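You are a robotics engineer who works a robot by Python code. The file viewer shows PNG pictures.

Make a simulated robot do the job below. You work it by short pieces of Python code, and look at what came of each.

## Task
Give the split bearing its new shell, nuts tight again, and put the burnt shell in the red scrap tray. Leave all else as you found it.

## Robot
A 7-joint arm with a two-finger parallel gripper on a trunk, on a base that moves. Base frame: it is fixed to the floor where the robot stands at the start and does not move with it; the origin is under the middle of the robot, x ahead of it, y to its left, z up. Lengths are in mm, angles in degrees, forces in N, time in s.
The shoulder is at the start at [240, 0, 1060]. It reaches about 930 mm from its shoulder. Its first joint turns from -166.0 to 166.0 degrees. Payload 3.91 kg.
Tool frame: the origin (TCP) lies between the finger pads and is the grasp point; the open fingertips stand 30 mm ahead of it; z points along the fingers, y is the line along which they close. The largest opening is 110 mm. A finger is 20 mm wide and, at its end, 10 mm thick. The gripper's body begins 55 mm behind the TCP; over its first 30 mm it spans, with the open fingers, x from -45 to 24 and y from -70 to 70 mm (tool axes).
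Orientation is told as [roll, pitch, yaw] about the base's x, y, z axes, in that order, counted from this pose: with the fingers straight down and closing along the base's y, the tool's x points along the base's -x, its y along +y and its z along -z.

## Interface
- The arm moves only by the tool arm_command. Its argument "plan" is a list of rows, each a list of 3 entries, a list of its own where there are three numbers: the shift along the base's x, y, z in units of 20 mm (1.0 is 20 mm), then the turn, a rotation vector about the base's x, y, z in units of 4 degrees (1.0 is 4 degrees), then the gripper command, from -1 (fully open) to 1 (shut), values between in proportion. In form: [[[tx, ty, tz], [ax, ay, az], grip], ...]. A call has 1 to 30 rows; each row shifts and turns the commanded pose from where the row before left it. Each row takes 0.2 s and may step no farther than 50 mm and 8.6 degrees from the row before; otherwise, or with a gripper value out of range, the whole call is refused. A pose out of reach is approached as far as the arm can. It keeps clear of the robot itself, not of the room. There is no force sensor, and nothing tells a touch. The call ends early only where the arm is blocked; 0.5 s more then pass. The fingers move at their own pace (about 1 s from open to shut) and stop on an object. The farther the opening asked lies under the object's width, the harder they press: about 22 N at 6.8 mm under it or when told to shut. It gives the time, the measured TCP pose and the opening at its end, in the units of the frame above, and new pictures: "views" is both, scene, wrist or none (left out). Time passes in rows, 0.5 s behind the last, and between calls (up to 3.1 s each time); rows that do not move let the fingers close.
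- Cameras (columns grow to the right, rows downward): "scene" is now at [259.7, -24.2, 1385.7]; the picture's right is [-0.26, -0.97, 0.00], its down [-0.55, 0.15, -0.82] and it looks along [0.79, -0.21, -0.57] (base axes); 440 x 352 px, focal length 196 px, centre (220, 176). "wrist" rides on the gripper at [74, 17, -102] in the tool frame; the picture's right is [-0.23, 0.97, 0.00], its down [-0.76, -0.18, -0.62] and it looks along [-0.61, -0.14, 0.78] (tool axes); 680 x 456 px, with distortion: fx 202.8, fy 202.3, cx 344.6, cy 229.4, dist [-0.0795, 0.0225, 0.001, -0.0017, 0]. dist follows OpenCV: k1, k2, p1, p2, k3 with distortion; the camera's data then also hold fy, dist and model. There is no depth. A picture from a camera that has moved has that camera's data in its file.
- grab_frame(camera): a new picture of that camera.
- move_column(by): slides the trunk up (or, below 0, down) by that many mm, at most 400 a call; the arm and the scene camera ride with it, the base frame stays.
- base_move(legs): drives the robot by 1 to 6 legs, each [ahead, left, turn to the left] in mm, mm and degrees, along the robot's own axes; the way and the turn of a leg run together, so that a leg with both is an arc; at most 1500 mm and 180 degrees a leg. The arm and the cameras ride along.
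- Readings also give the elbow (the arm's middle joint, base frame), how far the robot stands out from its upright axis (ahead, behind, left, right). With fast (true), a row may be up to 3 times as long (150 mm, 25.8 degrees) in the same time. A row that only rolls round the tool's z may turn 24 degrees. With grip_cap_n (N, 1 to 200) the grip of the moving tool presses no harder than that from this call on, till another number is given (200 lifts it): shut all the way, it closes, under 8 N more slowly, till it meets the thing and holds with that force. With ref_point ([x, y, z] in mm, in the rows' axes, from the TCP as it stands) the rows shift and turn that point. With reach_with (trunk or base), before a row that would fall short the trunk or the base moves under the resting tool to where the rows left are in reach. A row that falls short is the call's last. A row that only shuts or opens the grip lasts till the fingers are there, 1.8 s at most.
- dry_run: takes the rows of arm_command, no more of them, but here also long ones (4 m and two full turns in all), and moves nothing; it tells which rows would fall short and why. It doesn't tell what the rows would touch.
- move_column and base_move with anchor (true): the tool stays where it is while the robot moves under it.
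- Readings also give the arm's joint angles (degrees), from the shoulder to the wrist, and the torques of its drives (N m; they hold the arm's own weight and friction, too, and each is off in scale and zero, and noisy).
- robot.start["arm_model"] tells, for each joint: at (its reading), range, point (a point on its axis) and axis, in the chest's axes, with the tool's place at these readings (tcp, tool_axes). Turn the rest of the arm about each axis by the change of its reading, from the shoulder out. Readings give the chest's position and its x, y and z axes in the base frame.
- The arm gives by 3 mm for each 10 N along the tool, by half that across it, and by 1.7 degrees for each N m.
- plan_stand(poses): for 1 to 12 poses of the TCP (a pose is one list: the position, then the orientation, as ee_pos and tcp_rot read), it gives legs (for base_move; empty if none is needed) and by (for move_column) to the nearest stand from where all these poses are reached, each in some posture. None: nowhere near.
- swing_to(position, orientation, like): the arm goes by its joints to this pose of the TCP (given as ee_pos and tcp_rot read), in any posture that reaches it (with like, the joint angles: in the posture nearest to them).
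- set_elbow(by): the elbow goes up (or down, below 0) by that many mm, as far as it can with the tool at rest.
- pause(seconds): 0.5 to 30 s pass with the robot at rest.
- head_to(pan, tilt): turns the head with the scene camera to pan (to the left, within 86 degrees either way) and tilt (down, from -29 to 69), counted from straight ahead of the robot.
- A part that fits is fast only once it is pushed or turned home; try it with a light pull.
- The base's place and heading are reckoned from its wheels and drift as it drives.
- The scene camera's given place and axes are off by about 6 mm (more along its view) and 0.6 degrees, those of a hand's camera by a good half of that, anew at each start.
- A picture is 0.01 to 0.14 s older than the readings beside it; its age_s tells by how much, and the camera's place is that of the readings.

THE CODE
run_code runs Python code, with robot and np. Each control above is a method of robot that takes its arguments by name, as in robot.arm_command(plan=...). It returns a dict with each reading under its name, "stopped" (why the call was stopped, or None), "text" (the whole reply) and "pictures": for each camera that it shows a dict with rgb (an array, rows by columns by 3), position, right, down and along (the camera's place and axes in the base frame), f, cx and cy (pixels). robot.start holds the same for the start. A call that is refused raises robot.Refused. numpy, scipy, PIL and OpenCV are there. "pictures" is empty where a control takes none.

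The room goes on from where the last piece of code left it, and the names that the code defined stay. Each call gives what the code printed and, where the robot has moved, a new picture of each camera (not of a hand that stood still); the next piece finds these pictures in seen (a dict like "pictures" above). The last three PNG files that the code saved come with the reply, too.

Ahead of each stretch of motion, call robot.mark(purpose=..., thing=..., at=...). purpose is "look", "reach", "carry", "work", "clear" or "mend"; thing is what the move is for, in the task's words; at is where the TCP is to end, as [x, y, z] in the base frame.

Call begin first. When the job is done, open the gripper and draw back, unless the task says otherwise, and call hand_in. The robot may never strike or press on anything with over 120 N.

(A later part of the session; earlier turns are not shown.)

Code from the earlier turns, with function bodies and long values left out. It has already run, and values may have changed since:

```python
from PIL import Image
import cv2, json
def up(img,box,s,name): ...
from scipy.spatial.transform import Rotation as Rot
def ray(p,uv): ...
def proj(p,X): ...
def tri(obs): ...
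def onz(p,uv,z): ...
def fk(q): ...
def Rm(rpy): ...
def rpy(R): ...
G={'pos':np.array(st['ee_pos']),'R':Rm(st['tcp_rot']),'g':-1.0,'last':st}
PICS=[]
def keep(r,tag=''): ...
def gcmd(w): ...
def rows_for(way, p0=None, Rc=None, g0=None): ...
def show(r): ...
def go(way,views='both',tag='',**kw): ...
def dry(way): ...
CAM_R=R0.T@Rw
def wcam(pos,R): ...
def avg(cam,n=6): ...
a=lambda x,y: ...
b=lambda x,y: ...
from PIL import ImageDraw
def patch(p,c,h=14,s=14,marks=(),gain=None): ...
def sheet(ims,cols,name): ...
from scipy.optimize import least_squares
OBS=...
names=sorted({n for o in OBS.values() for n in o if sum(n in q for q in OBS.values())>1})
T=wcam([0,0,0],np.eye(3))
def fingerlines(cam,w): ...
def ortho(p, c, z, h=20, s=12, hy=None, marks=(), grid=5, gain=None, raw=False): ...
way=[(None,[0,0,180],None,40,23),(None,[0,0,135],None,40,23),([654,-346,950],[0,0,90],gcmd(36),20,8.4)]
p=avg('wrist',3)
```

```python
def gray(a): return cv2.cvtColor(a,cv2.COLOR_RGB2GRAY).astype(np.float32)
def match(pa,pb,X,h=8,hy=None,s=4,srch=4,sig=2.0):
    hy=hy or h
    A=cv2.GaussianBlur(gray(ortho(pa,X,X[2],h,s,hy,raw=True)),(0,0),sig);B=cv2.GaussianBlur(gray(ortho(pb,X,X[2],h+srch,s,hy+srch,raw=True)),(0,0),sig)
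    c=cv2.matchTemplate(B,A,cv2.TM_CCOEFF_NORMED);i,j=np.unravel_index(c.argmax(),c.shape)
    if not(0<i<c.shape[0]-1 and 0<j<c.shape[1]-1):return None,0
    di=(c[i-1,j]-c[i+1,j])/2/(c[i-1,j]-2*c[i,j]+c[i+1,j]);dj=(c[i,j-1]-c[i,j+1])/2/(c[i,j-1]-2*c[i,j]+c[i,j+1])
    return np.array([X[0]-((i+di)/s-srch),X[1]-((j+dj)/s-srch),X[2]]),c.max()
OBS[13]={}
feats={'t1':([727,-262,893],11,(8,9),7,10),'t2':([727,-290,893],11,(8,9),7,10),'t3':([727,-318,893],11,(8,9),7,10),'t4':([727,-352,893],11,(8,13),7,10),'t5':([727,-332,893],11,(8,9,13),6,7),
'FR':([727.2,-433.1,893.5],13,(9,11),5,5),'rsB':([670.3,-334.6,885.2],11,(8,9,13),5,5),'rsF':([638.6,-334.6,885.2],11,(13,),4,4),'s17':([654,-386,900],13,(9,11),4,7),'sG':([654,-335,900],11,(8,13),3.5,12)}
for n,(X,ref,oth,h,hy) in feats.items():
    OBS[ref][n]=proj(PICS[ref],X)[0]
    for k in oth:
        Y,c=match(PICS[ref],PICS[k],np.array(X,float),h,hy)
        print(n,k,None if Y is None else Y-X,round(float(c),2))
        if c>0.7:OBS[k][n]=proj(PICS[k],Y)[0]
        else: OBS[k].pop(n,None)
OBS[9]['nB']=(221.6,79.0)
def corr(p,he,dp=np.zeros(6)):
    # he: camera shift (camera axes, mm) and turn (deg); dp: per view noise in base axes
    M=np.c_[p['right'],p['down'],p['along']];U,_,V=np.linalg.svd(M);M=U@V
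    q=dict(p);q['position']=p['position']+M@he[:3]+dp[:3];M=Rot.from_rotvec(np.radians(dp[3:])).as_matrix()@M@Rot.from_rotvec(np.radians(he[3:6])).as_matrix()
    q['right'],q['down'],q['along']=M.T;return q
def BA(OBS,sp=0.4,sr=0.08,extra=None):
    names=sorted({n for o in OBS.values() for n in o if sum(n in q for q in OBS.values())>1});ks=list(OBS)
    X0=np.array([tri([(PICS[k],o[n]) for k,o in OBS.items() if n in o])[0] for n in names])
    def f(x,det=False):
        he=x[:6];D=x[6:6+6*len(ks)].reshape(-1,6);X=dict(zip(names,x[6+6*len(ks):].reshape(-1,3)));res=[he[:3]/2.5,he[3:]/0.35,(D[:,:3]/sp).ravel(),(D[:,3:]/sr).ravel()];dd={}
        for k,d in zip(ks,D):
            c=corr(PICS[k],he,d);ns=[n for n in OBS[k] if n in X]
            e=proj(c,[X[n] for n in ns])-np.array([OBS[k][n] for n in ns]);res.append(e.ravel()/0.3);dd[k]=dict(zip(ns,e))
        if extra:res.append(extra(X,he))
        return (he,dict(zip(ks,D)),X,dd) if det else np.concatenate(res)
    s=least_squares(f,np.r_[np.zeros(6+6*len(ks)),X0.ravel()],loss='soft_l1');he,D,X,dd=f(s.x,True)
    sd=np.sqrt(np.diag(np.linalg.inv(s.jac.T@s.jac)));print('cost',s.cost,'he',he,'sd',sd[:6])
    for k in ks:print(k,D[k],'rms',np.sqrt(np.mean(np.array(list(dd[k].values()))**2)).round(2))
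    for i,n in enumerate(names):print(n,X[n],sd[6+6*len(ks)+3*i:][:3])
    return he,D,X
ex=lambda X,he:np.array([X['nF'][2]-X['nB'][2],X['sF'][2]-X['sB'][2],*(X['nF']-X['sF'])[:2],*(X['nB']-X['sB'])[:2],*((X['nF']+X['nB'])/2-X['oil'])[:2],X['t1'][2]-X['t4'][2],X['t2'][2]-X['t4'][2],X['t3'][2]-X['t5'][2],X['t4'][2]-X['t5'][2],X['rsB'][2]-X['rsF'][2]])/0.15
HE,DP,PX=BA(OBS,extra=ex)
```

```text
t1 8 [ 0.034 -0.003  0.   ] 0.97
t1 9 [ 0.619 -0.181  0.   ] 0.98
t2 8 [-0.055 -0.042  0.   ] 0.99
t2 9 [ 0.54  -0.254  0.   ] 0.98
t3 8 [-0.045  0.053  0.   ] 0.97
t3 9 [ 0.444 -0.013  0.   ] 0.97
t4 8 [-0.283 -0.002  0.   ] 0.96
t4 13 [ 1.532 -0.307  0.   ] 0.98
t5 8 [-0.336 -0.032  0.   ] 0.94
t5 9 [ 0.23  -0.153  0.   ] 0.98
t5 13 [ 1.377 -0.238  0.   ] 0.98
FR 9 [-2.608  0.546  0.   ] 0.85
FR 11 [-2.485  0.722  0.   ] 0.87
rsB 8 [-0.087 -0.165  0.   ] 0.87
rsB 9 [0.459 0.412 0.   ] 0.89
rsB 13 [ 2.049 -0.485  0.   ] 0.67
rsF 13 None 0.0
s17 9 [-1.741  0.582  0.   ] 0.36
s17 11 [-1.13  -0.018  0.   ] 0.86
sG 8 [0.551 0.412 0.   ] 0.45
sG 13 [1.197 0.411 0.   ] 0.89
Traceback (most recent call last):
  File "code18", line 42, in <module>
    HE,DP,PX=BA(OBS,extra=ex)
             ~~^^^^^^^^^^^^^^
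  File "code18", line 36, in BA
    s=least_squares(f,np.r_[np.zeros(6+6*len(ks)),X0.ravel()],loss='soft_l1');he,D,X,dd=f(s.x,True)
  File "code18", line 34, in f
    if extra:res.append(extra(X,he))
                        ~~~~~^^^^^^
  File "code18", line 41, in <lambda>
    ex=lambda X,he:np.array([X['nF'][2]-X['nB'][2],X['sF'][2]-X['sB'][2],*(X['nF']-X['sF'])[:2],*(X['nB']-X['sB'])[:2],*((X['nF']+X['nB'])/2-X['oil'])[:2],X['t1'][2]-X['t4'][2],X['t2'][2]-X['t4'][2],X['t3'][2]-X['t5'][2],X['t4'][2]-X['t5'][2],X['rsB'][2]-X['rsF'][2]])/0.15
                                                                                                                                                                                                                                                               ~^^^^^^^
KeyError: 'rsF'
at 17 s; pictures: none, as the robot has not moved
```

```python
ex=lambda X,he:np.array([X['nF'][2]-X['nB'][2],X['sF'][2]-X['sB'][2],*(X['nF']-X['sF'])[:2],*(X['nB']-X['sB'])[:2],*((X['nF']+X['nB'])/2-X['oil'])[:2],X['t1'][2]-X['t4'][2],X['t2'][2]-X['t4'][2],X['t3'][2]-X['t5'][2],X['t4'][2]-X['t5'][2]])/0.15
OBS[13]['rsB']=np.array([823,486])/2.5
HE,DP,PX=BA(OBS,sp=0.6,sr=0.1,extra=ex)
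# pose from joint readings vs. reported
def fkbase(r):
    t,R,_=fk(r['joint angles']);A=np.array(r['chest axes']).T;return np.array(r['chest position'])+A@t,rpy(A@R)
print(fkbase(G['last']),G['last']['ee_pos'],G['last']['tcp_rot'])
r=robot.grab_frame(camera='wrist');print(r['text'],r.keys());print(r['pictures']['wrist']['position'],PICS[13]['position'])
```

```text
cost 8.15776465415202 he [-0.443 -0.012 -0.017 -0.186  0.283 -0.119] sd [0.856 1.69  2.02  0.183 0.245 0.24 ]
8 [ 0.086 -0.462  0.084 -0.043 -0.018 -0.019] rms 0.22
9 [-0.1    0.182 -0.097  0.017  0.008  0.103] rms 0.11
11 [ 0.124 -0.035  0.322 -0.022 -0.019 -0.024] rms 0.07
13 [-0.11   0.245 -0.304  0.025  0.021 -0.012] rms 0.05
FR [ 725.281 -431.656  896.215] [0.788 0.785 2.836]
nB [ 819.891 -214.     991.899] [0.977 1.464 3.208]
nF [ 746.534 -214.867  991.907] [0.83  1.363 3.207]
oil [ 783.218 -214.448  986.877] [0.763 1.4   3.265]
ring [ 653.922 -241.801  904.882] [0.671 0.666 3.11 ]
rsB [ 670.733 -334.904  886.912] [0.457 0.472 2.855]
s17 [ 653.579 -385.753  902.249] [0.585 0.617 2.815]
sB [ 819.891 -213.978  997.869] [0.978 1.465 3.164]
sF [ 746.589 -214.855  997.871] [0.838 1.364 3.163]
sG [ 654.541 -335.041  902.248] [0.487 0.516 2.798]
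t1 [ 726.842 -262.445  894.658] [0.575 0.586 2.809]
t2 [ 726.973 -290.324  894.661] [0.513 0.521 2.809]
t3 [ 727.099 -318.112  894.682] [0.493 0.494 2.809]
t4 [ 727.163 -351.963  894.67 ] [0.528 0.516 2.805]
t5 [ 727.002 -332.088  894.681] [0.493 0.49  2.806]
(array([ 654.515, -345.872,  950.278]), array([ 0.046, -0.181, 89.679])) [654.2, -346.5, 949.9] [0.0, -0.2, 89.7]
taken dict_keys(['stopped', 'text', 'taken', 'pictures'])
[ 636.4 -421.  1051.3] [ 636.4 -421.  1051.3]
at 17 s; pictures: none, as the robot has not moved
```

```python
from scipy.ndimage import map_coordinates
def samp(img,uv):
    uv=np.atleast_2d(uv);return np.stack([map_coordinates(img[...,c].astype(float),[uv[:,1]-.5,uv[:,0]-.5],order=1,mode='nearest') for c in range(3)],-1)
def edge_at(img,u,n,L=3.5,minc=25):
    t=np.linspace(-L,L,int(L*10)+1);P=samp(img,u+t[:,None]*n);a=P[:3].mean(0);b=P[-3:].mean(0);d=b-a
    if np.linalg.norm(d)<minc:return None
    s=(P-a)@d/(d@d)
    if s.min()<-.3 or s.max()>1.3:return None
    i=np.where((s[:-1]<.5)&(s[1:]>=.5))[0]
    if len(i)!=1:return None
    i=i[0];return u+n*(t[i]+(.5-s[i])/(s[i+1]-s[i])*(t[1]-t[0]))
# mean nominal mount from the pictures' own data
ks=[1,3,8,9,11,13]
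Rn=Rot.from_matrix([Rm(PICS[k]['rot']).T@np.c_[PICS[k]['right'],PICS[k]['down'],PICS[k]['along']] for k in ks]).mean().as_matrix()
pn=np.mean([Rm(PICS[k]['rot']).T@(PICS[k]['position']-PICS[k]['ee']) for k in ks],0);print(pn)
pn=np.array([73.8,17.0,-101.6])
T=dict(T);T['position']=pn;T['right'],T['down'],T['along']=Rn.T
def fedges(w,m):
    a,b,t,a2=m;E=[]
    for s in(-1,1):
        y=s*(w/2+b)
        if not(s==1 and w<60):
            E+=[([x,y,30],[1,0,0]) for x in np.linspace(-6,6,5)];E+=[([-a,y,z],[0,0,1]) for z in np.linspace(0,24,7)]
        E+=[([a2,y+s*d,30],[0,1,0]) for d in(3,4.5,6)];E+=[([a2,y+s*t,z],[0,0,1]) for z in np.linspace(8,24,5)]
    return np.array([e[0] for e in E],float),np.array([e[1] for e in E],float)
m0=np.array([9.7,0.6,9.3,9.5]);FE=[]
for k,w in((1,110),(8,110),(9,43.9),(11,39.95),(13,36)):
    P,Dn=fedges(w,m0);U=proj(T,P);Tn=proj(T,P+Dn)-U;N=np.c_[-Tn[:,1],Tn[:,0]];N/=np.linalg.norm(N,axis=1)[:,None]
    e=[edge_at(PICS[k]['rgb'],u,n) for u,n in zip(U,N)];ok=np.array([x is not None for x in e]);FE.append((w,ok,np.array([x for x in e if x is not None]),N[ok]));print(k,ok.sum(),len(ok))
def fres(he,m):
    c=corr(T,he);return np.concatenate([((proj(c,fedges(w,m)[0][ok])-E)*N).sum(1) for w,ok,E,N in FE])
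def f(x): return np.r_[fres(x[:6],x[6:])/0.3,x[:3]/2.5,(x[3:6]-HE[3:])/0.22,(x[6:]-[10,0,10,10])/[.5,.6,.8,.6]]
s=least_squares(f,np.r_[np.zeros(6),m0],loss='soft_l1');print(s.x,np.sqrt(np.diag(np.linalg.inv(s.jac.T@s.jac))),np.std(fres(s.x[:6],s.x[6:])));print(corr(T,s.x[:6])['position']);HF=s.x
```

```text
[  73.851   17.209 -101.092]
1 40 40
8 39 40
9 28 28
11 27 28
13 23 28
[-2.433 -0.257 -1.602 -0.23   0.91  -0.134  9.954  1.455  9.379  9.845] [0.363 0.578 0.379 0.197 0.129 0.057 0.394 0.102 0.085 0.402] 0.4028123953688869
[  75.52    14.904 -102.695]
at 17 s; pictures: none, as the robot has not moved
```

```python
def fedges2(w,m):
    P=[];Dn=[]
    for si,s in enumerate((-1,1)):
        o=m[4*si:4*si+4]+m[8:12];y=s*w/2
        if not(s==1 and w<60):
            P+=[[x,y+s*o[0],30] for x in np.linspace(-6,6,5)];P+=[[-10+o[1]*.7,y+s*o[1]*.7,z] for z in np.linspace(0,24,7)]
        P+=[[10-o[2],y+s*d,30] for d in(3.6,5.1,6.6)];P+=[[10,y+s*(10-o[3]),z] for z in np.linspace(8,24,5)]
    return np.array(P,float)
def fres2(he,m):
    c=corr(T,he);return np.concatenate([((proj(c,fedges2(w,m)[ok])-E)*N).sum(1) for w,ok,E,N in FE])
def f(x): return np.r_[fres2(x[:6],x[6:])/0.4,(x[:3]-HE[:3])/[.9,1.7,2.],(x[3:6]-HE[3:])/0.22,x[6:14]/0.35,x[14:]/1.0]
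s=least_squares(f,np.zeros(18),loss='soft_l1');print(s.x,np.sqrt(np.diag(np.linalg.inv(s.jac.T@s.jac)))[:6],np.std(fres2(s.x[:6],s.x[6:])));print(corr(T,s.x[:6])['position']);HF=s.x
c=corr(T,s.x[:6])
for w,ok,E,N in FE: print(w,(((proj(c,fedges2(w,s.x[6:])[ok])-E)*N).sum(1)).round(1))
```

```text
[-1.334 -1.247 -0.933 -0.199  0.504 -0.38   0.075 -0.095  0.101  0.004  0.014  0.233 -0.201 -0.091  0.998  1.495 -0.808 -0.936] [0.513 0.659 0.532 0.2   0.182 0.134] 0.4053817888652779
[  75.619   16.054 -101.553]
110 [ 0.1 -0.3 -0.  -0.  -0.1 -0.2 -0.9 -1.6 -1.6 -1.2 -1.7 -0.9 -0.8  1.3  0.2 -0.1  0.5  0.5  0.7  0.7  0.1  0.4  0.2  0.3  0.2  0.   0.2 -0.   0.2 -0.1  0.1  0.   0.1
  0.3  0.1  0.4 -0.2 -0.3 -0.2 -0.1]
110 [ 0.2  0.1  0.   0.1  0.   0.3  0.1  0.4  0.1  0.2  0.2  0.2 -0.3 -0.2 -0.  -0.5  0.2  0.   0.2  0.2 -0.7 -0.3 -0.4 -0.4  0.1 -0.1 -0.3  0.2 -0.4  0.  -0.2 -0.1  0.2
 -0.2  0.8  0.4  0.3  0.3  0.2]
43.9 [-0.1  0.   0.  -0.4 -0.1  0.3  0.   0.4  0.1  0.3  0.1  0.3 -0.   0.1 -0.1 -0.5 -0.1  0.  -0.1 -0.2 -0.   0.1  0.2  0.2  0.6 -0.8 -0.4 -0. ]
39.95 [ 0.2  0.3  0.  -0.1  0.1  0.1  0.3  0.2  0.5  0.6  0.4 -0.2  0.1 -0.1 -0.6 -0.   0.2 -0.3 -0.3 -0.3  0.1 -0.1 -0.  -0.  -0.1 -0.3  0.1]
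36 [-0.1 -0.7 -0.5 -0.2 -0.4 -0.  -0.5  0.2  0.5 -0.1 -0.1  0.3  0.2  0.1 -0.3 -0.2  0.1  0.   0.1 -0.3 -0.4 -0.3  0.2]
at 17 s; pictures: none, as the robot has not moved
```

```python
ex2=lambda X,he:np.r_[ex(X,he),(he-HF[:6])/[.8,.8,.6,.25,.25,.2]]
HE,DP,PX=BA(OBS,sp=0.6,sr=0.1,extra=ex2)
C=lambda k:corr(PICS[k],HE,DP.get(k,np.zeros(6)))
TC=corr(T,HE)
sheet([ortho(C(13),(654,-424),904,22,14),ortho(C(11),(654,-424),904,22,14),ortho(C(13),(654,-350),902,30,6,51,grid=10),ortho(C(11),(654,-300),902,30,4,76,grid=10)],2,'a.png')
```

```text
cost 9.699871704879918 he [-1.096 -0.408 -0.622 -0.301  0.472 -0.265] sd [0.545 0.846 0.654 0.14  0.154 0.17 ]
8 [ 0.134 -0.169  0.114 -0.011 -0.013 -0.037] rms 0.22
9 [-0.132  0.309 -0.019  0.027  0.006  0.106] rms 0.11
11 [ 0.201 -0.303  0.203 -0.031 -0.024 -0.029] rms 0.06
13 [-0.204  0.164 -0.325  0.013  0.028 -0.005] rms 0.04
FR [ 725.837 -431.906  896.   ] [0.645 0.764 1.608]
nB [ 820.11  -212.912  991.19 ] [0.864 1.266 2.167]
nF [ 746.263 -214.014  991.199] [0.771 1.227 2.166]
oil [ 783.192 -213.478  986.144] [0.676 1.237 2.25 ]
ring [ 653.551 -241.728  904.734] [0.602 0.647 2.022]
rsB [ 670.777 -335.029  886.674] [0.466 0.48  1.642]
s17 [ 653.77  -386.166  901.997] [0.54  0.594 1.573]
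sB [ 820.115 -212.889  997.19 ] [0.864 1.267 2.107]
sF [ 746.321 -214.001  997.19 ] [0.779 1.228 2.105]
sG [ 654.535 -335.216  901.994] [0.497 0.515 1.55 ]
t1 [ 726.723 -262.143  894.398] [0.538 0.548 1.567]
t2 [ 726.979 -290.104  894.402] [0.502 0.496 1.566]
t3 [ 727.228 -317.98   894.427] [0.489 0.479 1.565]
t4 [ 727.454 -351.939  894.414] [0.498 0.507 1.56 ]
t5 [ 727.204 -331.998  894.429] [0.482 0.478 1.56 ]
at 17 s; pictures: a.png
```

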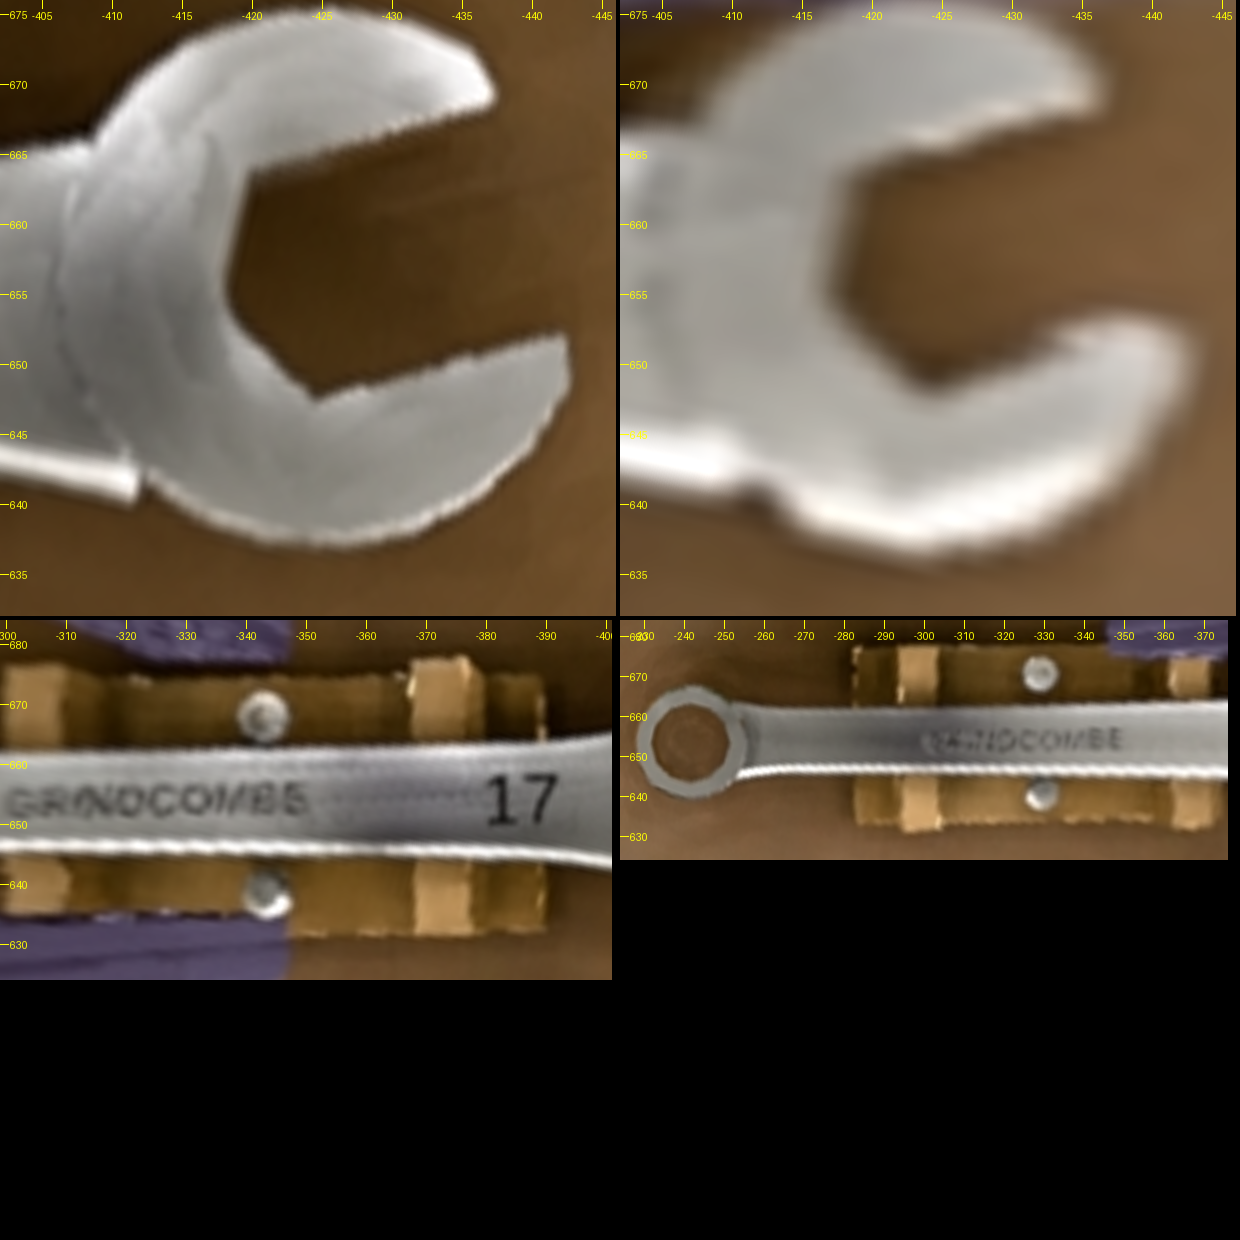

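```python
robot.mark(purpose='reach',thing='spanner',at=[654.2,-347,921])
r=go([([654.2,-347,921],[0,0,90.4],gcmd(30),10),(None,None,1.0,10)],views='none')
p=avg('wrist',2);SPICK=(G['pos'].copy(),90.4)
Image.fromarray(p['rgb']).crop((200,0,480,280)).resize((1120,1120),Image.LANCZOS).save('a.png')
```

```text
t 18.8 pos [652.7, -347.4, 920.4] rot [0.0, -0.2, 90.3] open 17.9 stopped None
  q [-78.2, 92.5, 79.0, 137.1, 80.3, 95.8, 29.6] tau [0.21, 11.0, -7.25, -1.52, 0.03, 0.06, -0.05] elbow [448.4, -54.4, 1083.9] chest [235.9, -397.9, 1061.7]
  err [-1.5 -0.4 -0.6] [ 0.2    0.001 -0.1  ]
noise 4.766997226522188
pic 14 wrist
at 19 s; pictures: scene, wrist, a.png
```

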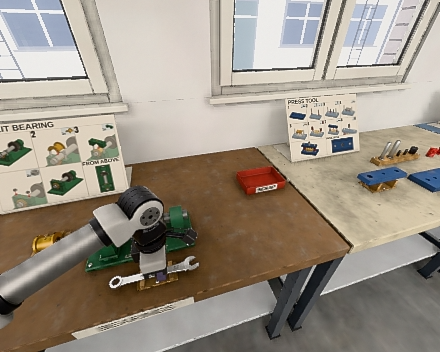

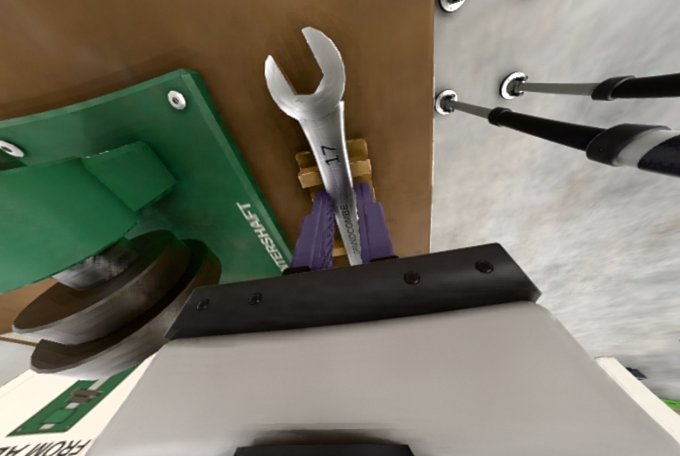

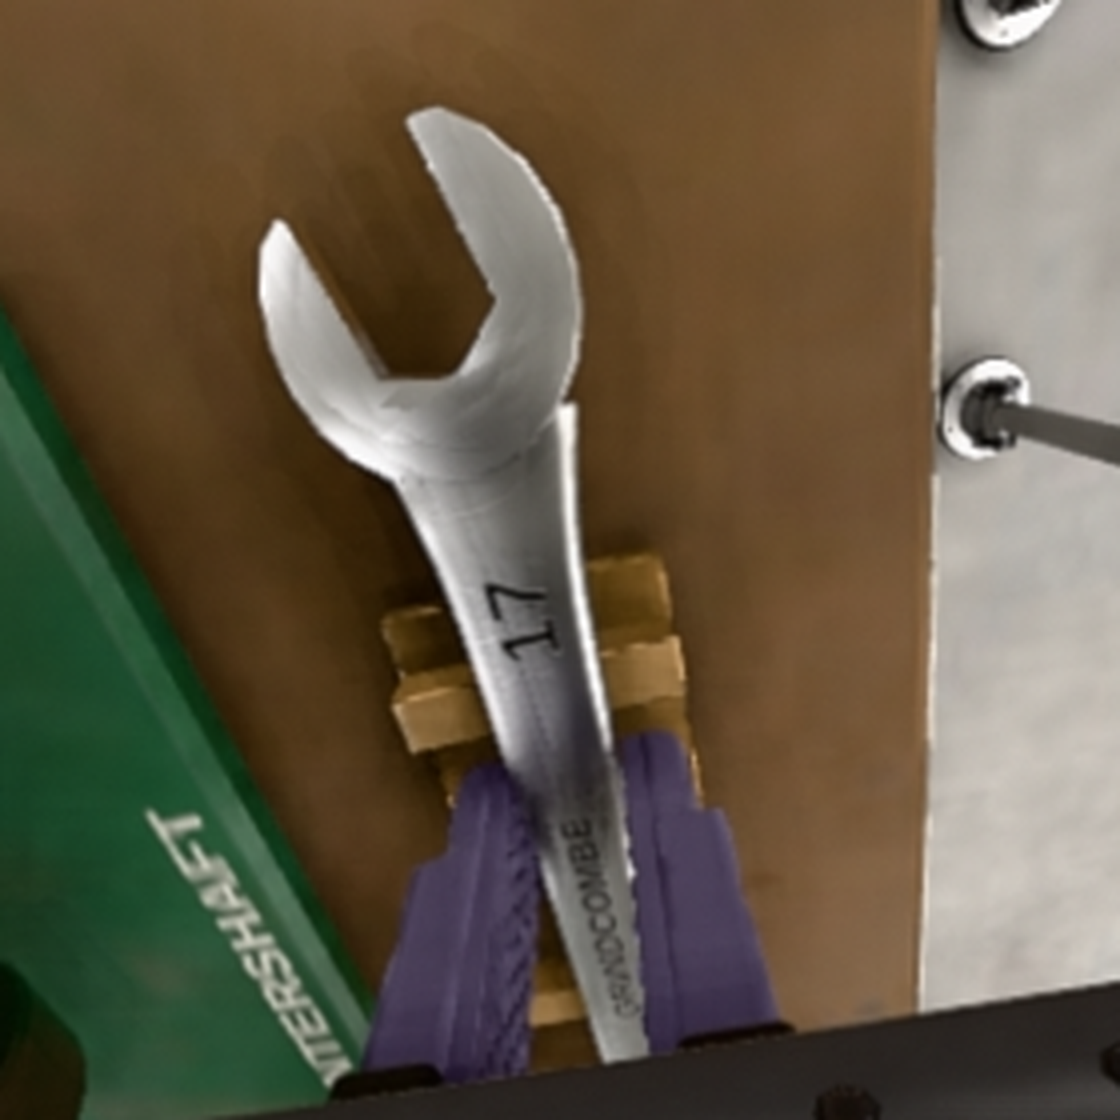

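```python
def toolcam(p):
    # the picture, seen in a frame fixed to the tool: x = tool x, y = -tool y, z = -tool z (up)
    F=np.diag([1.,-1,-1]);q=dict(TC);q['rgb']=p['rgb']
    for k in('position','right','down','along'):q[k]=F@TC[k]
    return q
robot.mark(purpose='carry',thing='spanner',at=[722,-122,1026])
r=go([([654.2,-347,950],None,None,15),([660,-320,1035],None,None,40),([715,-150,1040],[0,0,103],None,45),([723,-122,1028],[0,0,105.5],None,20)],views='none')
p=avg('wrist',2)
sheet([ortho(toolcam(PICS[14]),(80,0),-17.2,24,13),ortho(toolcam(p),(80,0),-17.2,24,13),ortho(C(15),(746,-208),991.2,24,13),ortho(C(15),(820,-213),991.2,24,13)],2,'a.png')
```

```text
t 21.4 pos [722.6, -121.1, 1028.0] rot [0.3, -0.1, 105.7] open 17.9 stopped None
  q [-89.7, 104.8, 76.5, 102.2, 72.3, 99.8, 58.0] tau [-0.07, 15.2, -9.05, -2.04, 0.08, -0.05, -0.11] elbow [374.3, -53.7, 1162.5] chest [235.2, -397.6, 1063.2]
  err [-0.4  0.9  0. ] [0.016 0.316 0.2  ]
noise 2.4602258556931544
pic 15 wrist
at 21 s; pictures: scene, wrist, a.png
```

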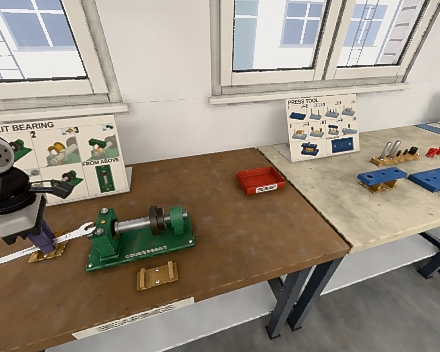

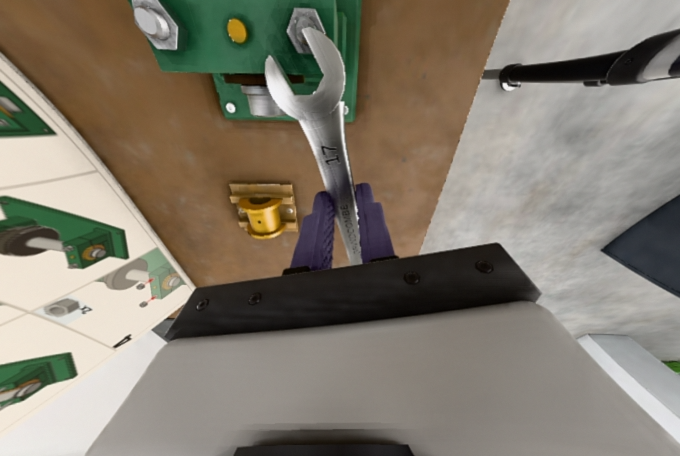

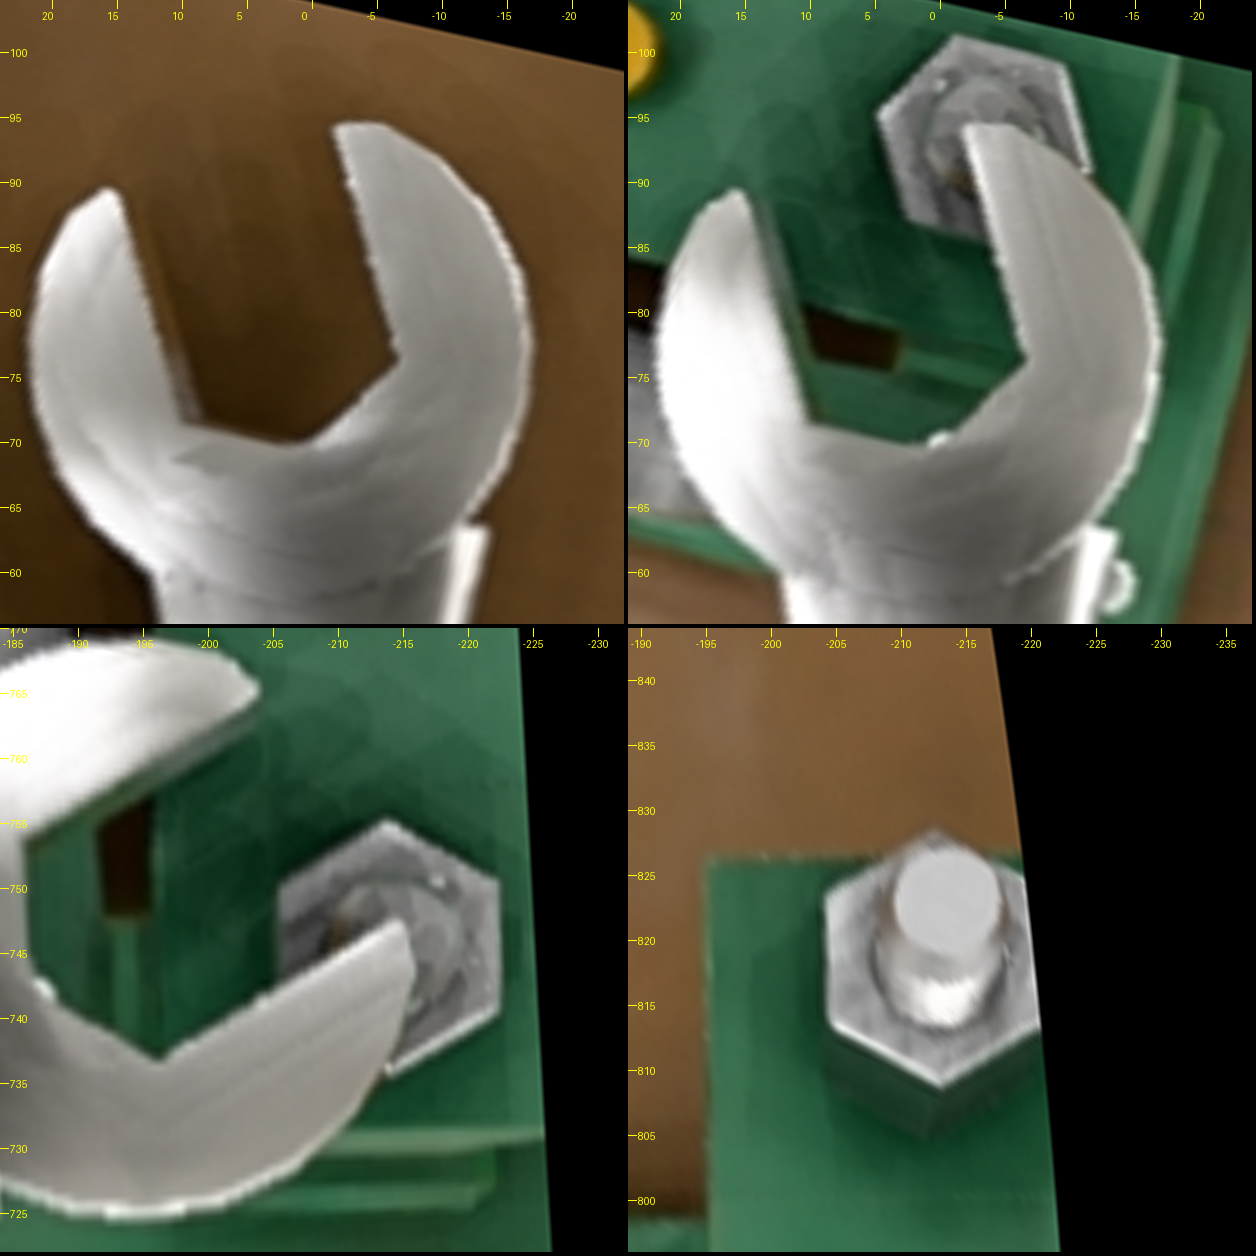

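```python
def campose(p):
    c=corr(p,HE);M=np.c_[c['right'],c['down'],c['along']];R=M@np.c_[TC['right'],TC['down'],TC['along']].T
    return c['position']-R@TC['position'],R
def cp(p):
    t,R=campose(p);print('cam pose',t,rpy(R),'cmd',G['pos'],rpy(G['R']));return t,R
t,R=cp(PICS[15])
SEAT=np.array([78.7,-2.9,20.7]);JANG=15.3
def jawtcp(nut,psi,back=0,z=1009):
    j=np.radians(psi+180+JANG);o=Rm([0,0,psi])@SEAT
    return np.array([nut[0]-o[0]-back*np.cos(j),nut[1]-o[1]-back*np.sin(j),z])
NF=np.array([745.6,-213.9]);NB=np.array([819.0,-212.8])
OFF=G['pos']-t;print(OFF)
OFF=OFF*0.5
tg=jawtcp(NF,105.2,19)+OFF
robot.mark(purpose='carry',thing='spanner',at=list(map(float,tg)))
r=go([(tg+[0,0,10],[0,0,105.2],None,15),(tg,None,None,10)],views='none')
p=avg('wrist',2);t,R=cp(p)
def jawmarks():
    a=np.radians(JANG);u=np.array([np.cos(a),np.sin(a)]);v=np.array([-u[1],u[0]]);c=np.array([SEAT[0],-SEAT[1]])
    return [[c+8.7*v-5*u,c+8.7*v+30*u],[c-8.7*v-5*u,c-8.7*v+30*u],[c]]
sheet([ortho(toolcam(p),(86,3),-17.5,22,18,marks=jawmarks()),patch(p,(295,55),55,7)],2,'a.png')
```

```text
cam pose [ 721.335 -121.167 1026.507] [  0.337  -0.082 105.583] cmd [ 723. -122. 1028.] [  0.    0.  105.5]
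[ 1.665 -0.833  1.493]
t 22.2 pos [714.1, -124.3, 1008.1] rot [0.3, 0.0, 105.2] open 17.9 stopped None
  q [-91.2, 103.4, 77.5, 105.4, 73.6, 98.3, 57.4] tau [0.21, 14.43, -8.85, -2.2, -0.04, 0.12, -0.03] elbow [367.6, -51.0, 1153.8] chest [235.2, -397.6, 1063.2]
  err [ 0.744 -1.541 -1.646] [-0.079  0.29  -0.   ]
noise 3.9937285001719984
pic 16 wrist
cam pose [ 712.73  -124.206 1009.334] [  0.243  -0.081 105.33 ] cmd [ 713.356 -122.759 1009.746] [  0.    0.  105.2]
at 22 s; pictures: scene, wrist, a.png
```

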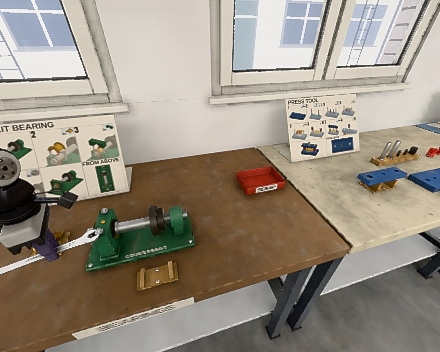

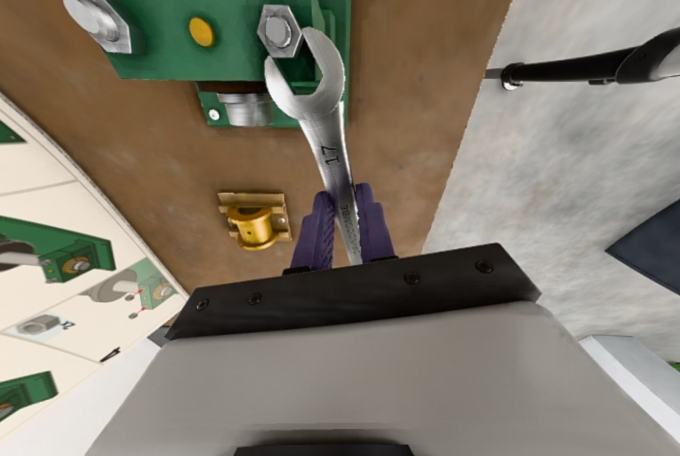

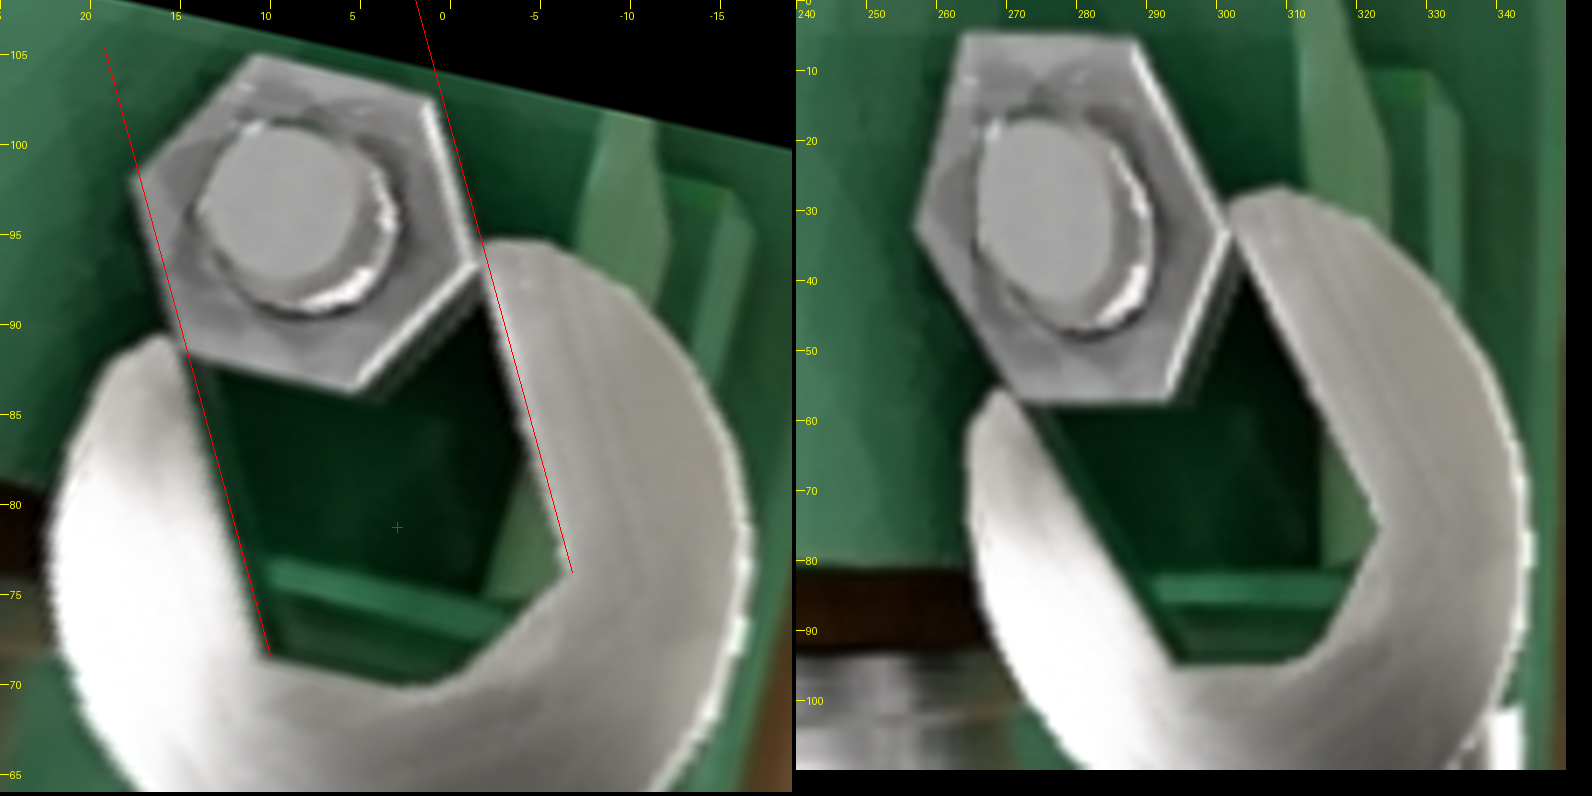

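```python
def jvec(psi):
    j=np.radians(psi+180+JANG);return np.array([np.cos(j),np.sin(j),0]),np.array([-np.sin(j),np.cos(j),0])
u,v=jvec(105.2)
tg=G['pos']+17.3*u+0.5*v
robot.mark(purpose='work',thing='near nut, with the spanner',at=list(map(float,tg)))
r=go([(G['pos']+2*u+0.5*v,None,None,3),(tg,None,None,4)],views='none')
p=avg('wrist',2);t,R=cp(p)
def jawview(p): return ortho(toolcam(p),(82,3),-17.5,22,14,marks=jawmarks())
sheet([jawview(p),patch(p,(305,75),55,6)],2,'a.png')
```

```text
t 23.5 pos [722.6, -138.6, 1009.9] rot [0.2, -0.1, 105.0] open 17.9 stopped None
  q [-89.4, 103.8, 77.7, 105.5, 73.3, 98.1, 55.6] tau [0.66, 14.8, -9.11, -2.14, 0.02, -0.17, -0.14] elbow [377.4, -52.4, 1155.2] chest [235.1, -397.6, 1063.3]
  err [ 0.032 -1.188  0.154] [ 0.044  0.219 -0.2  ]
noise 0.40905895252837976
pic 17 wrist
cam pose [ 721.818 -137.441 1008.301] [  0.318  -0.073 105.093] cmd [ 722.568 -137.412 1009.746] [  0.    0.  105.2]
at 24 s; pictures: scene, wrist, a.png
```

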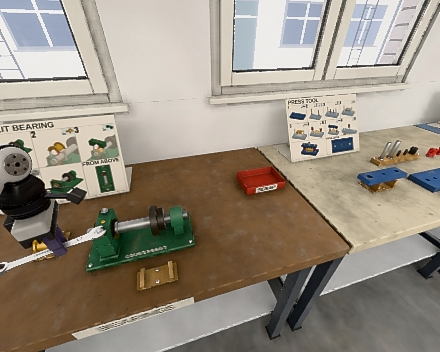

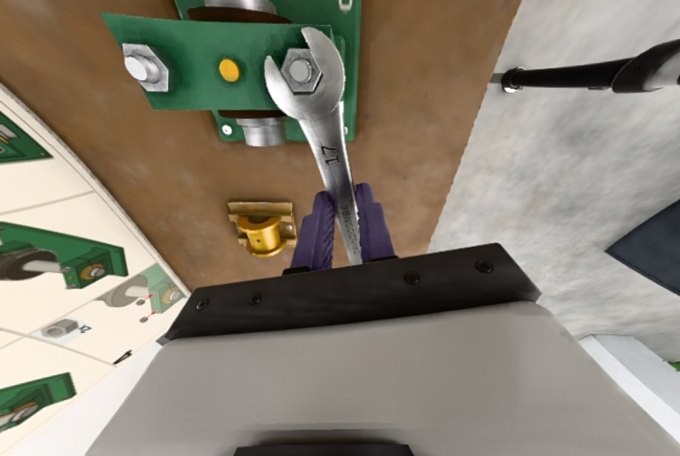

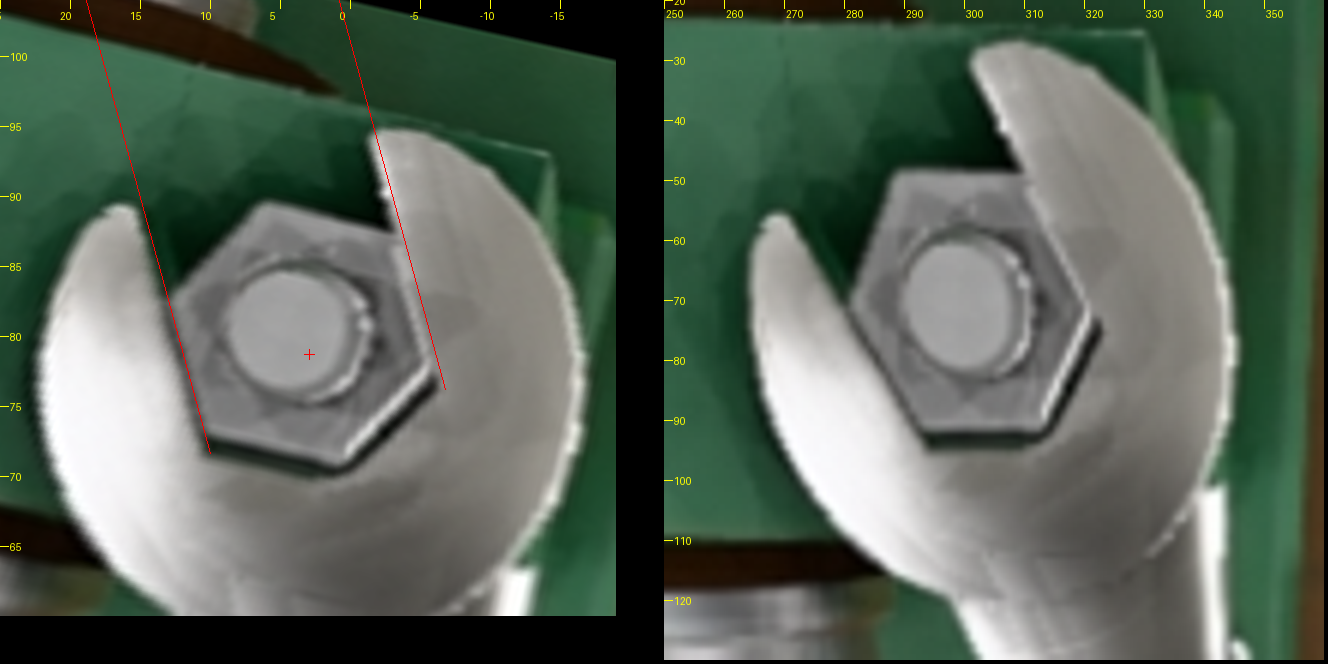

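```python
def arc(piv,psi0,psi1,seat,z,step=3.0):
    n=max(1,int(np.ceil(abs(psi1-psi0)/step)));W=[]
    for a in np.linspace(psi0,psi1,n+1)[1:]:
        o=Rm([0,0,a])@np.array([seat[0],seat[1],0]);W.append(([piv[0]-o[0],piv[1]-o[1],z],[0,0,a],None,45,8.5))
    return W
def jac(r):
    q=np.array(r['joint angles']);t,R,_=fk(q);J=np.zeros((6,7))
    for i in range(7):
        d=q.copy();d[i]+=.01;t2,R2,_=fk(d);J[:3,i]=(t2-t)/1000/np.radians(.01);J[3:,i]=Rot.from_matrix(R2@R.T).as_rotvec()/np.radians(.01)
    return J
def nuttorque(r,piv):
    # torque about the nut's axis put out by the arm, from joints 1 and 7 is not separable; give the plain numbers
    return r['joint torques']
PIVF=(G['pos']+G['R']@np.array([80.2,-3.5,0]))[:2];ZS=G['pos'][2];print(PIVF);ST=(79.3,-3.2)
r=go(arc(PIVF,105.2,125,ST,ZS,3),views='none')
p=avg('wrist',2);t,R=cp(p)
sheet([jawview(p),ortho(corr(p,HE),(765,-213),991.2,35,9)],2,'a.png')
```

```text
[ 746.973 -213.888]
t 25.3 pos [698.9, -149.9, 1007.9] rot [0.1, -0.6, 125.1] open 18.0 stopped None
  q [-93.1, 105.9, 77.7, 111.2, 71.0, 95.8, 33.7] tau [2.67, 13.04, -9.95, -2.42, -0.61, -0.97, -0.05] elbow [353.0, -55.7, 1166.9] chest [234.9, -397.4, 1063.2]
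  err [ 0.033  0.865 -1.846] [0.434 0.426 0.101]
noise 2.891923052115583
pic 18 wrist
cam pose [ 698.068 -150.571 1007.459] [  0.198  -0.476 125.127] cmd [ 698.867 -150.765 1009.746] [  0.   0. 125.]
at 25 s; pictures: scene, wrist, a.png
```

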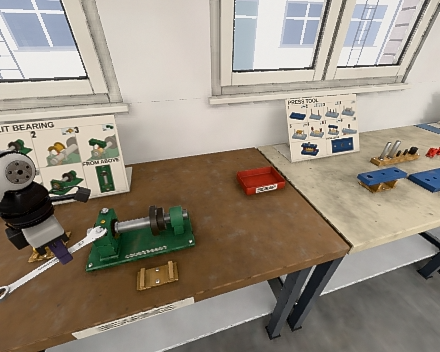

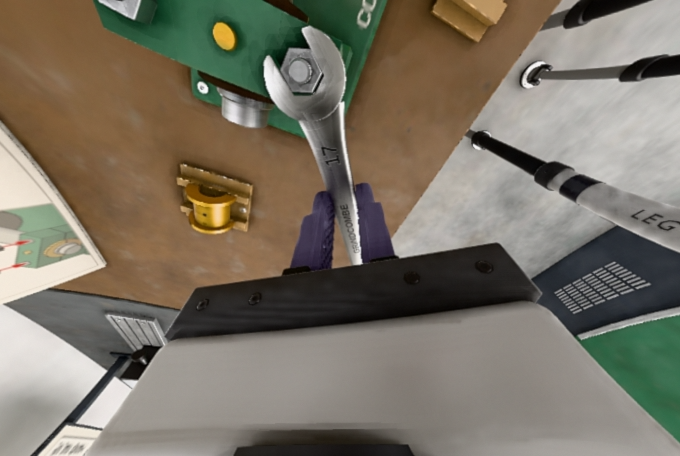

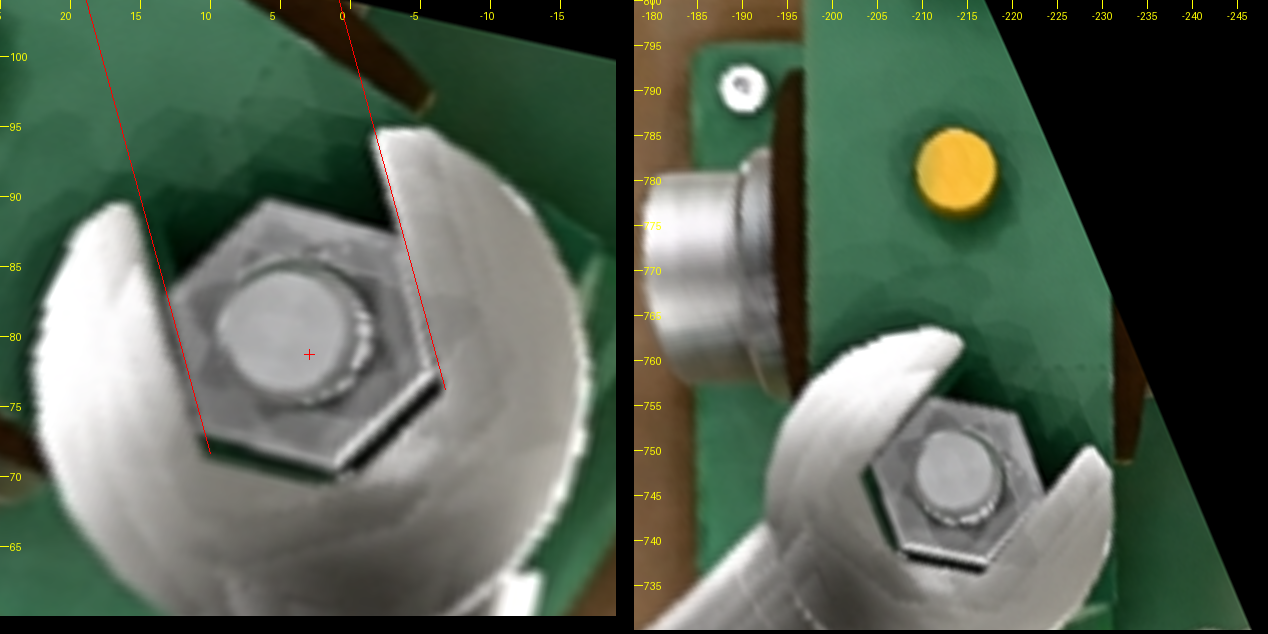

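```python
FREE=[([-59.9,114.3,50.0,113.7,48.8,111.8,109.0],[0.25,10.45,-6.13,-4.53,0.05,0.01,-0.08]),
([-53.5,102.9,74.4,111.4,130.2,68.9,112.3],[-0.07,13.41,-8.7,-2.21,0.93,-0.39,-0.12]),
([-53.6,102.8,74.5,111.5,130.5,68.8,112.2],[0.32,13.64,-9.19,-2.08,0.89,-0.46,-0.03]),
([-68.6,108.2,73.3,99.0,69.2,102.9,53.8],[0.85,14.3,-8.22,-2.56,0.04,0.03,-0.08]),
([-80.5,113.5,74.1,113.0,62.3,94.2,-37.3],[0.3,12.08,-7.92,-3.74,-0.04,-0.05,-0.03]),
([-84.5,107.9,73.8,133.6,66.3,88.7,-142.0],[-0.02,10.06,-6.9,-3.54,0.02,-0.04,-0.02]),
([-78.1,94.3,74.3,135.8,75.7,97.9,30.5],[0.12,10.96,-6.98,-1.71,0.14,-0.09,-0.1])]
HELD=[([-89.7,104.8,76.5,102.2,72.3,99.8,58.0],[-0.07,15.2,-9.05,-2.04,0.08,-0.05,-0.11]),([-91.2,103.4,77.5,105.4,73.6,98.3,57.4],[0.21,14.43,-8.85,-2.2,-0.04,0.12,-0.03])]
def greg(q):
    def H(q):
        t,R,P=fk(q);return np.array([P[3][2],P[5][2],t[2],P[2][2],P[4][2]])/1000
    q=np.array(q,float);return np.array([(H(q+np.eye(7)[i]*.01)-H(q))/np.radians(.01) for i in range(7)])
def fitg():
    global GP
    D=[(greg(q),np.array(t),0) for q,t in FREE]+[(greg(q),np.array(t),1) for q,t in HELD]
    def f(x): return np.r_[np.concatenate([((1+x[6:13])*(A@x[:5]+A[:,2]*x[5]*h)+x[13:20]-t)/SIG for A,t,h in D]),x[6:13]/.05,x[13:20]/SIG/1.5,(x[5]-1.3)/.5,x[:5]/30]
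    s=least_squares(f,np.zeros(20));GP=s.x;print(GP,np.std(s.fun[:7*len(D)]))
SIG=np.array([.25,.25,.2,.2,.06,.06,.05]);fitg()
def wrench(r,held=1,at=(0,0,20.7),st=0.25):
    q=r['joint angles'];A=greg(q);x=GP;d=(np.array(r['joint torques'])-x[13:20])/(1+x[6:13])-(A@x[:5]+A[:,2]*x[5]*held)
    J=jac(r);t,R,_=fk(q);a=R@np.array(at)/1000;J[:3]=J[:3]+np.cross(J[3:].T,a).T
    M=np.r_[J.T/SIG[:,None],np.diag([0,0,0,1/st,1/st,0])];w=np.linalg.lstsq(M,np.r_[d/SIG,np.zeros(6)],rcond=None)[0]
    return w,R
def nutload(r,seat=(80.2,-3.5)):
    w,R=wrench(r);o=R@np.array([seat[0],seat[1],0])/1000;tq=w[5]+np.cross(-o,w[:3])[2]
    print('  hand puts out F',w[:3].round(1),'T',w[3:].round(2),'F tool',(R.T@w[:3]).round(1),'torque about nut %.2f'%tq);return tq
nutload(G['last'])
```

```text
[ 4.957 12.357  5.365 24.441 14.596  1.392  0.    -0.006 -0.037  0.022  0.008  0.015  0.     0.2    0.101  0.083  0.098  0.034 -0.019 -0.063] 0.8953458733101332
  hand puts out F [ 4.  -3.6  1.3] T [-0.15  0.21 -0.01] F tool [ 5.2 -1.1 -1.3] torque about nut -0.08
at 25 s; pictures: none, as the robot has not moved
```

```python
ST=(80.1,-3.5)
r=go(arc(PIVF,125,165.2,ST,ZS,5),views='none');nutload(r)
p=avg('wrist',2);t,R=cp(p)
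sheet([jawview(p),ortho(corr(p,HE),(755,-213),991.2,35,9)],2,'a.png')
```

```text
t 27.5 pos [669.3, -195.5, 1008.9] rot [-0.1, -0.3, 165.2] open 18.0 stopped None
  q [-96.5, 110.2, 76.2, 120.2, 65.7, 91.5, -12.3] tau [1.2, 11.42, -8.67, -3.18, 0.11, -0.82, -0.02] elbow [336.0, -61.6, 1191.7] chest [235.3, -398.7, 1060.2]
  err [ 0.664  1.311 -0.846] [ 0.173  0.265 -0.   ]
  hand puts out F [ 2.2 -1.8 -0.8] T [ 0.12 -0.24 -0.05] F tool [2.6 1.2 0.8] torque about nut 0.06
noise 0.6467567509459924
pic 19 wrist
cam pose [ 667.792 -196.693 1008.804] [  0.019  -0.317 165.278] cmd [ 668.636 -196.811 1009.746] [  0.    0.  165.2]
at 28 s; pictures: scene, wrist, a.png
```

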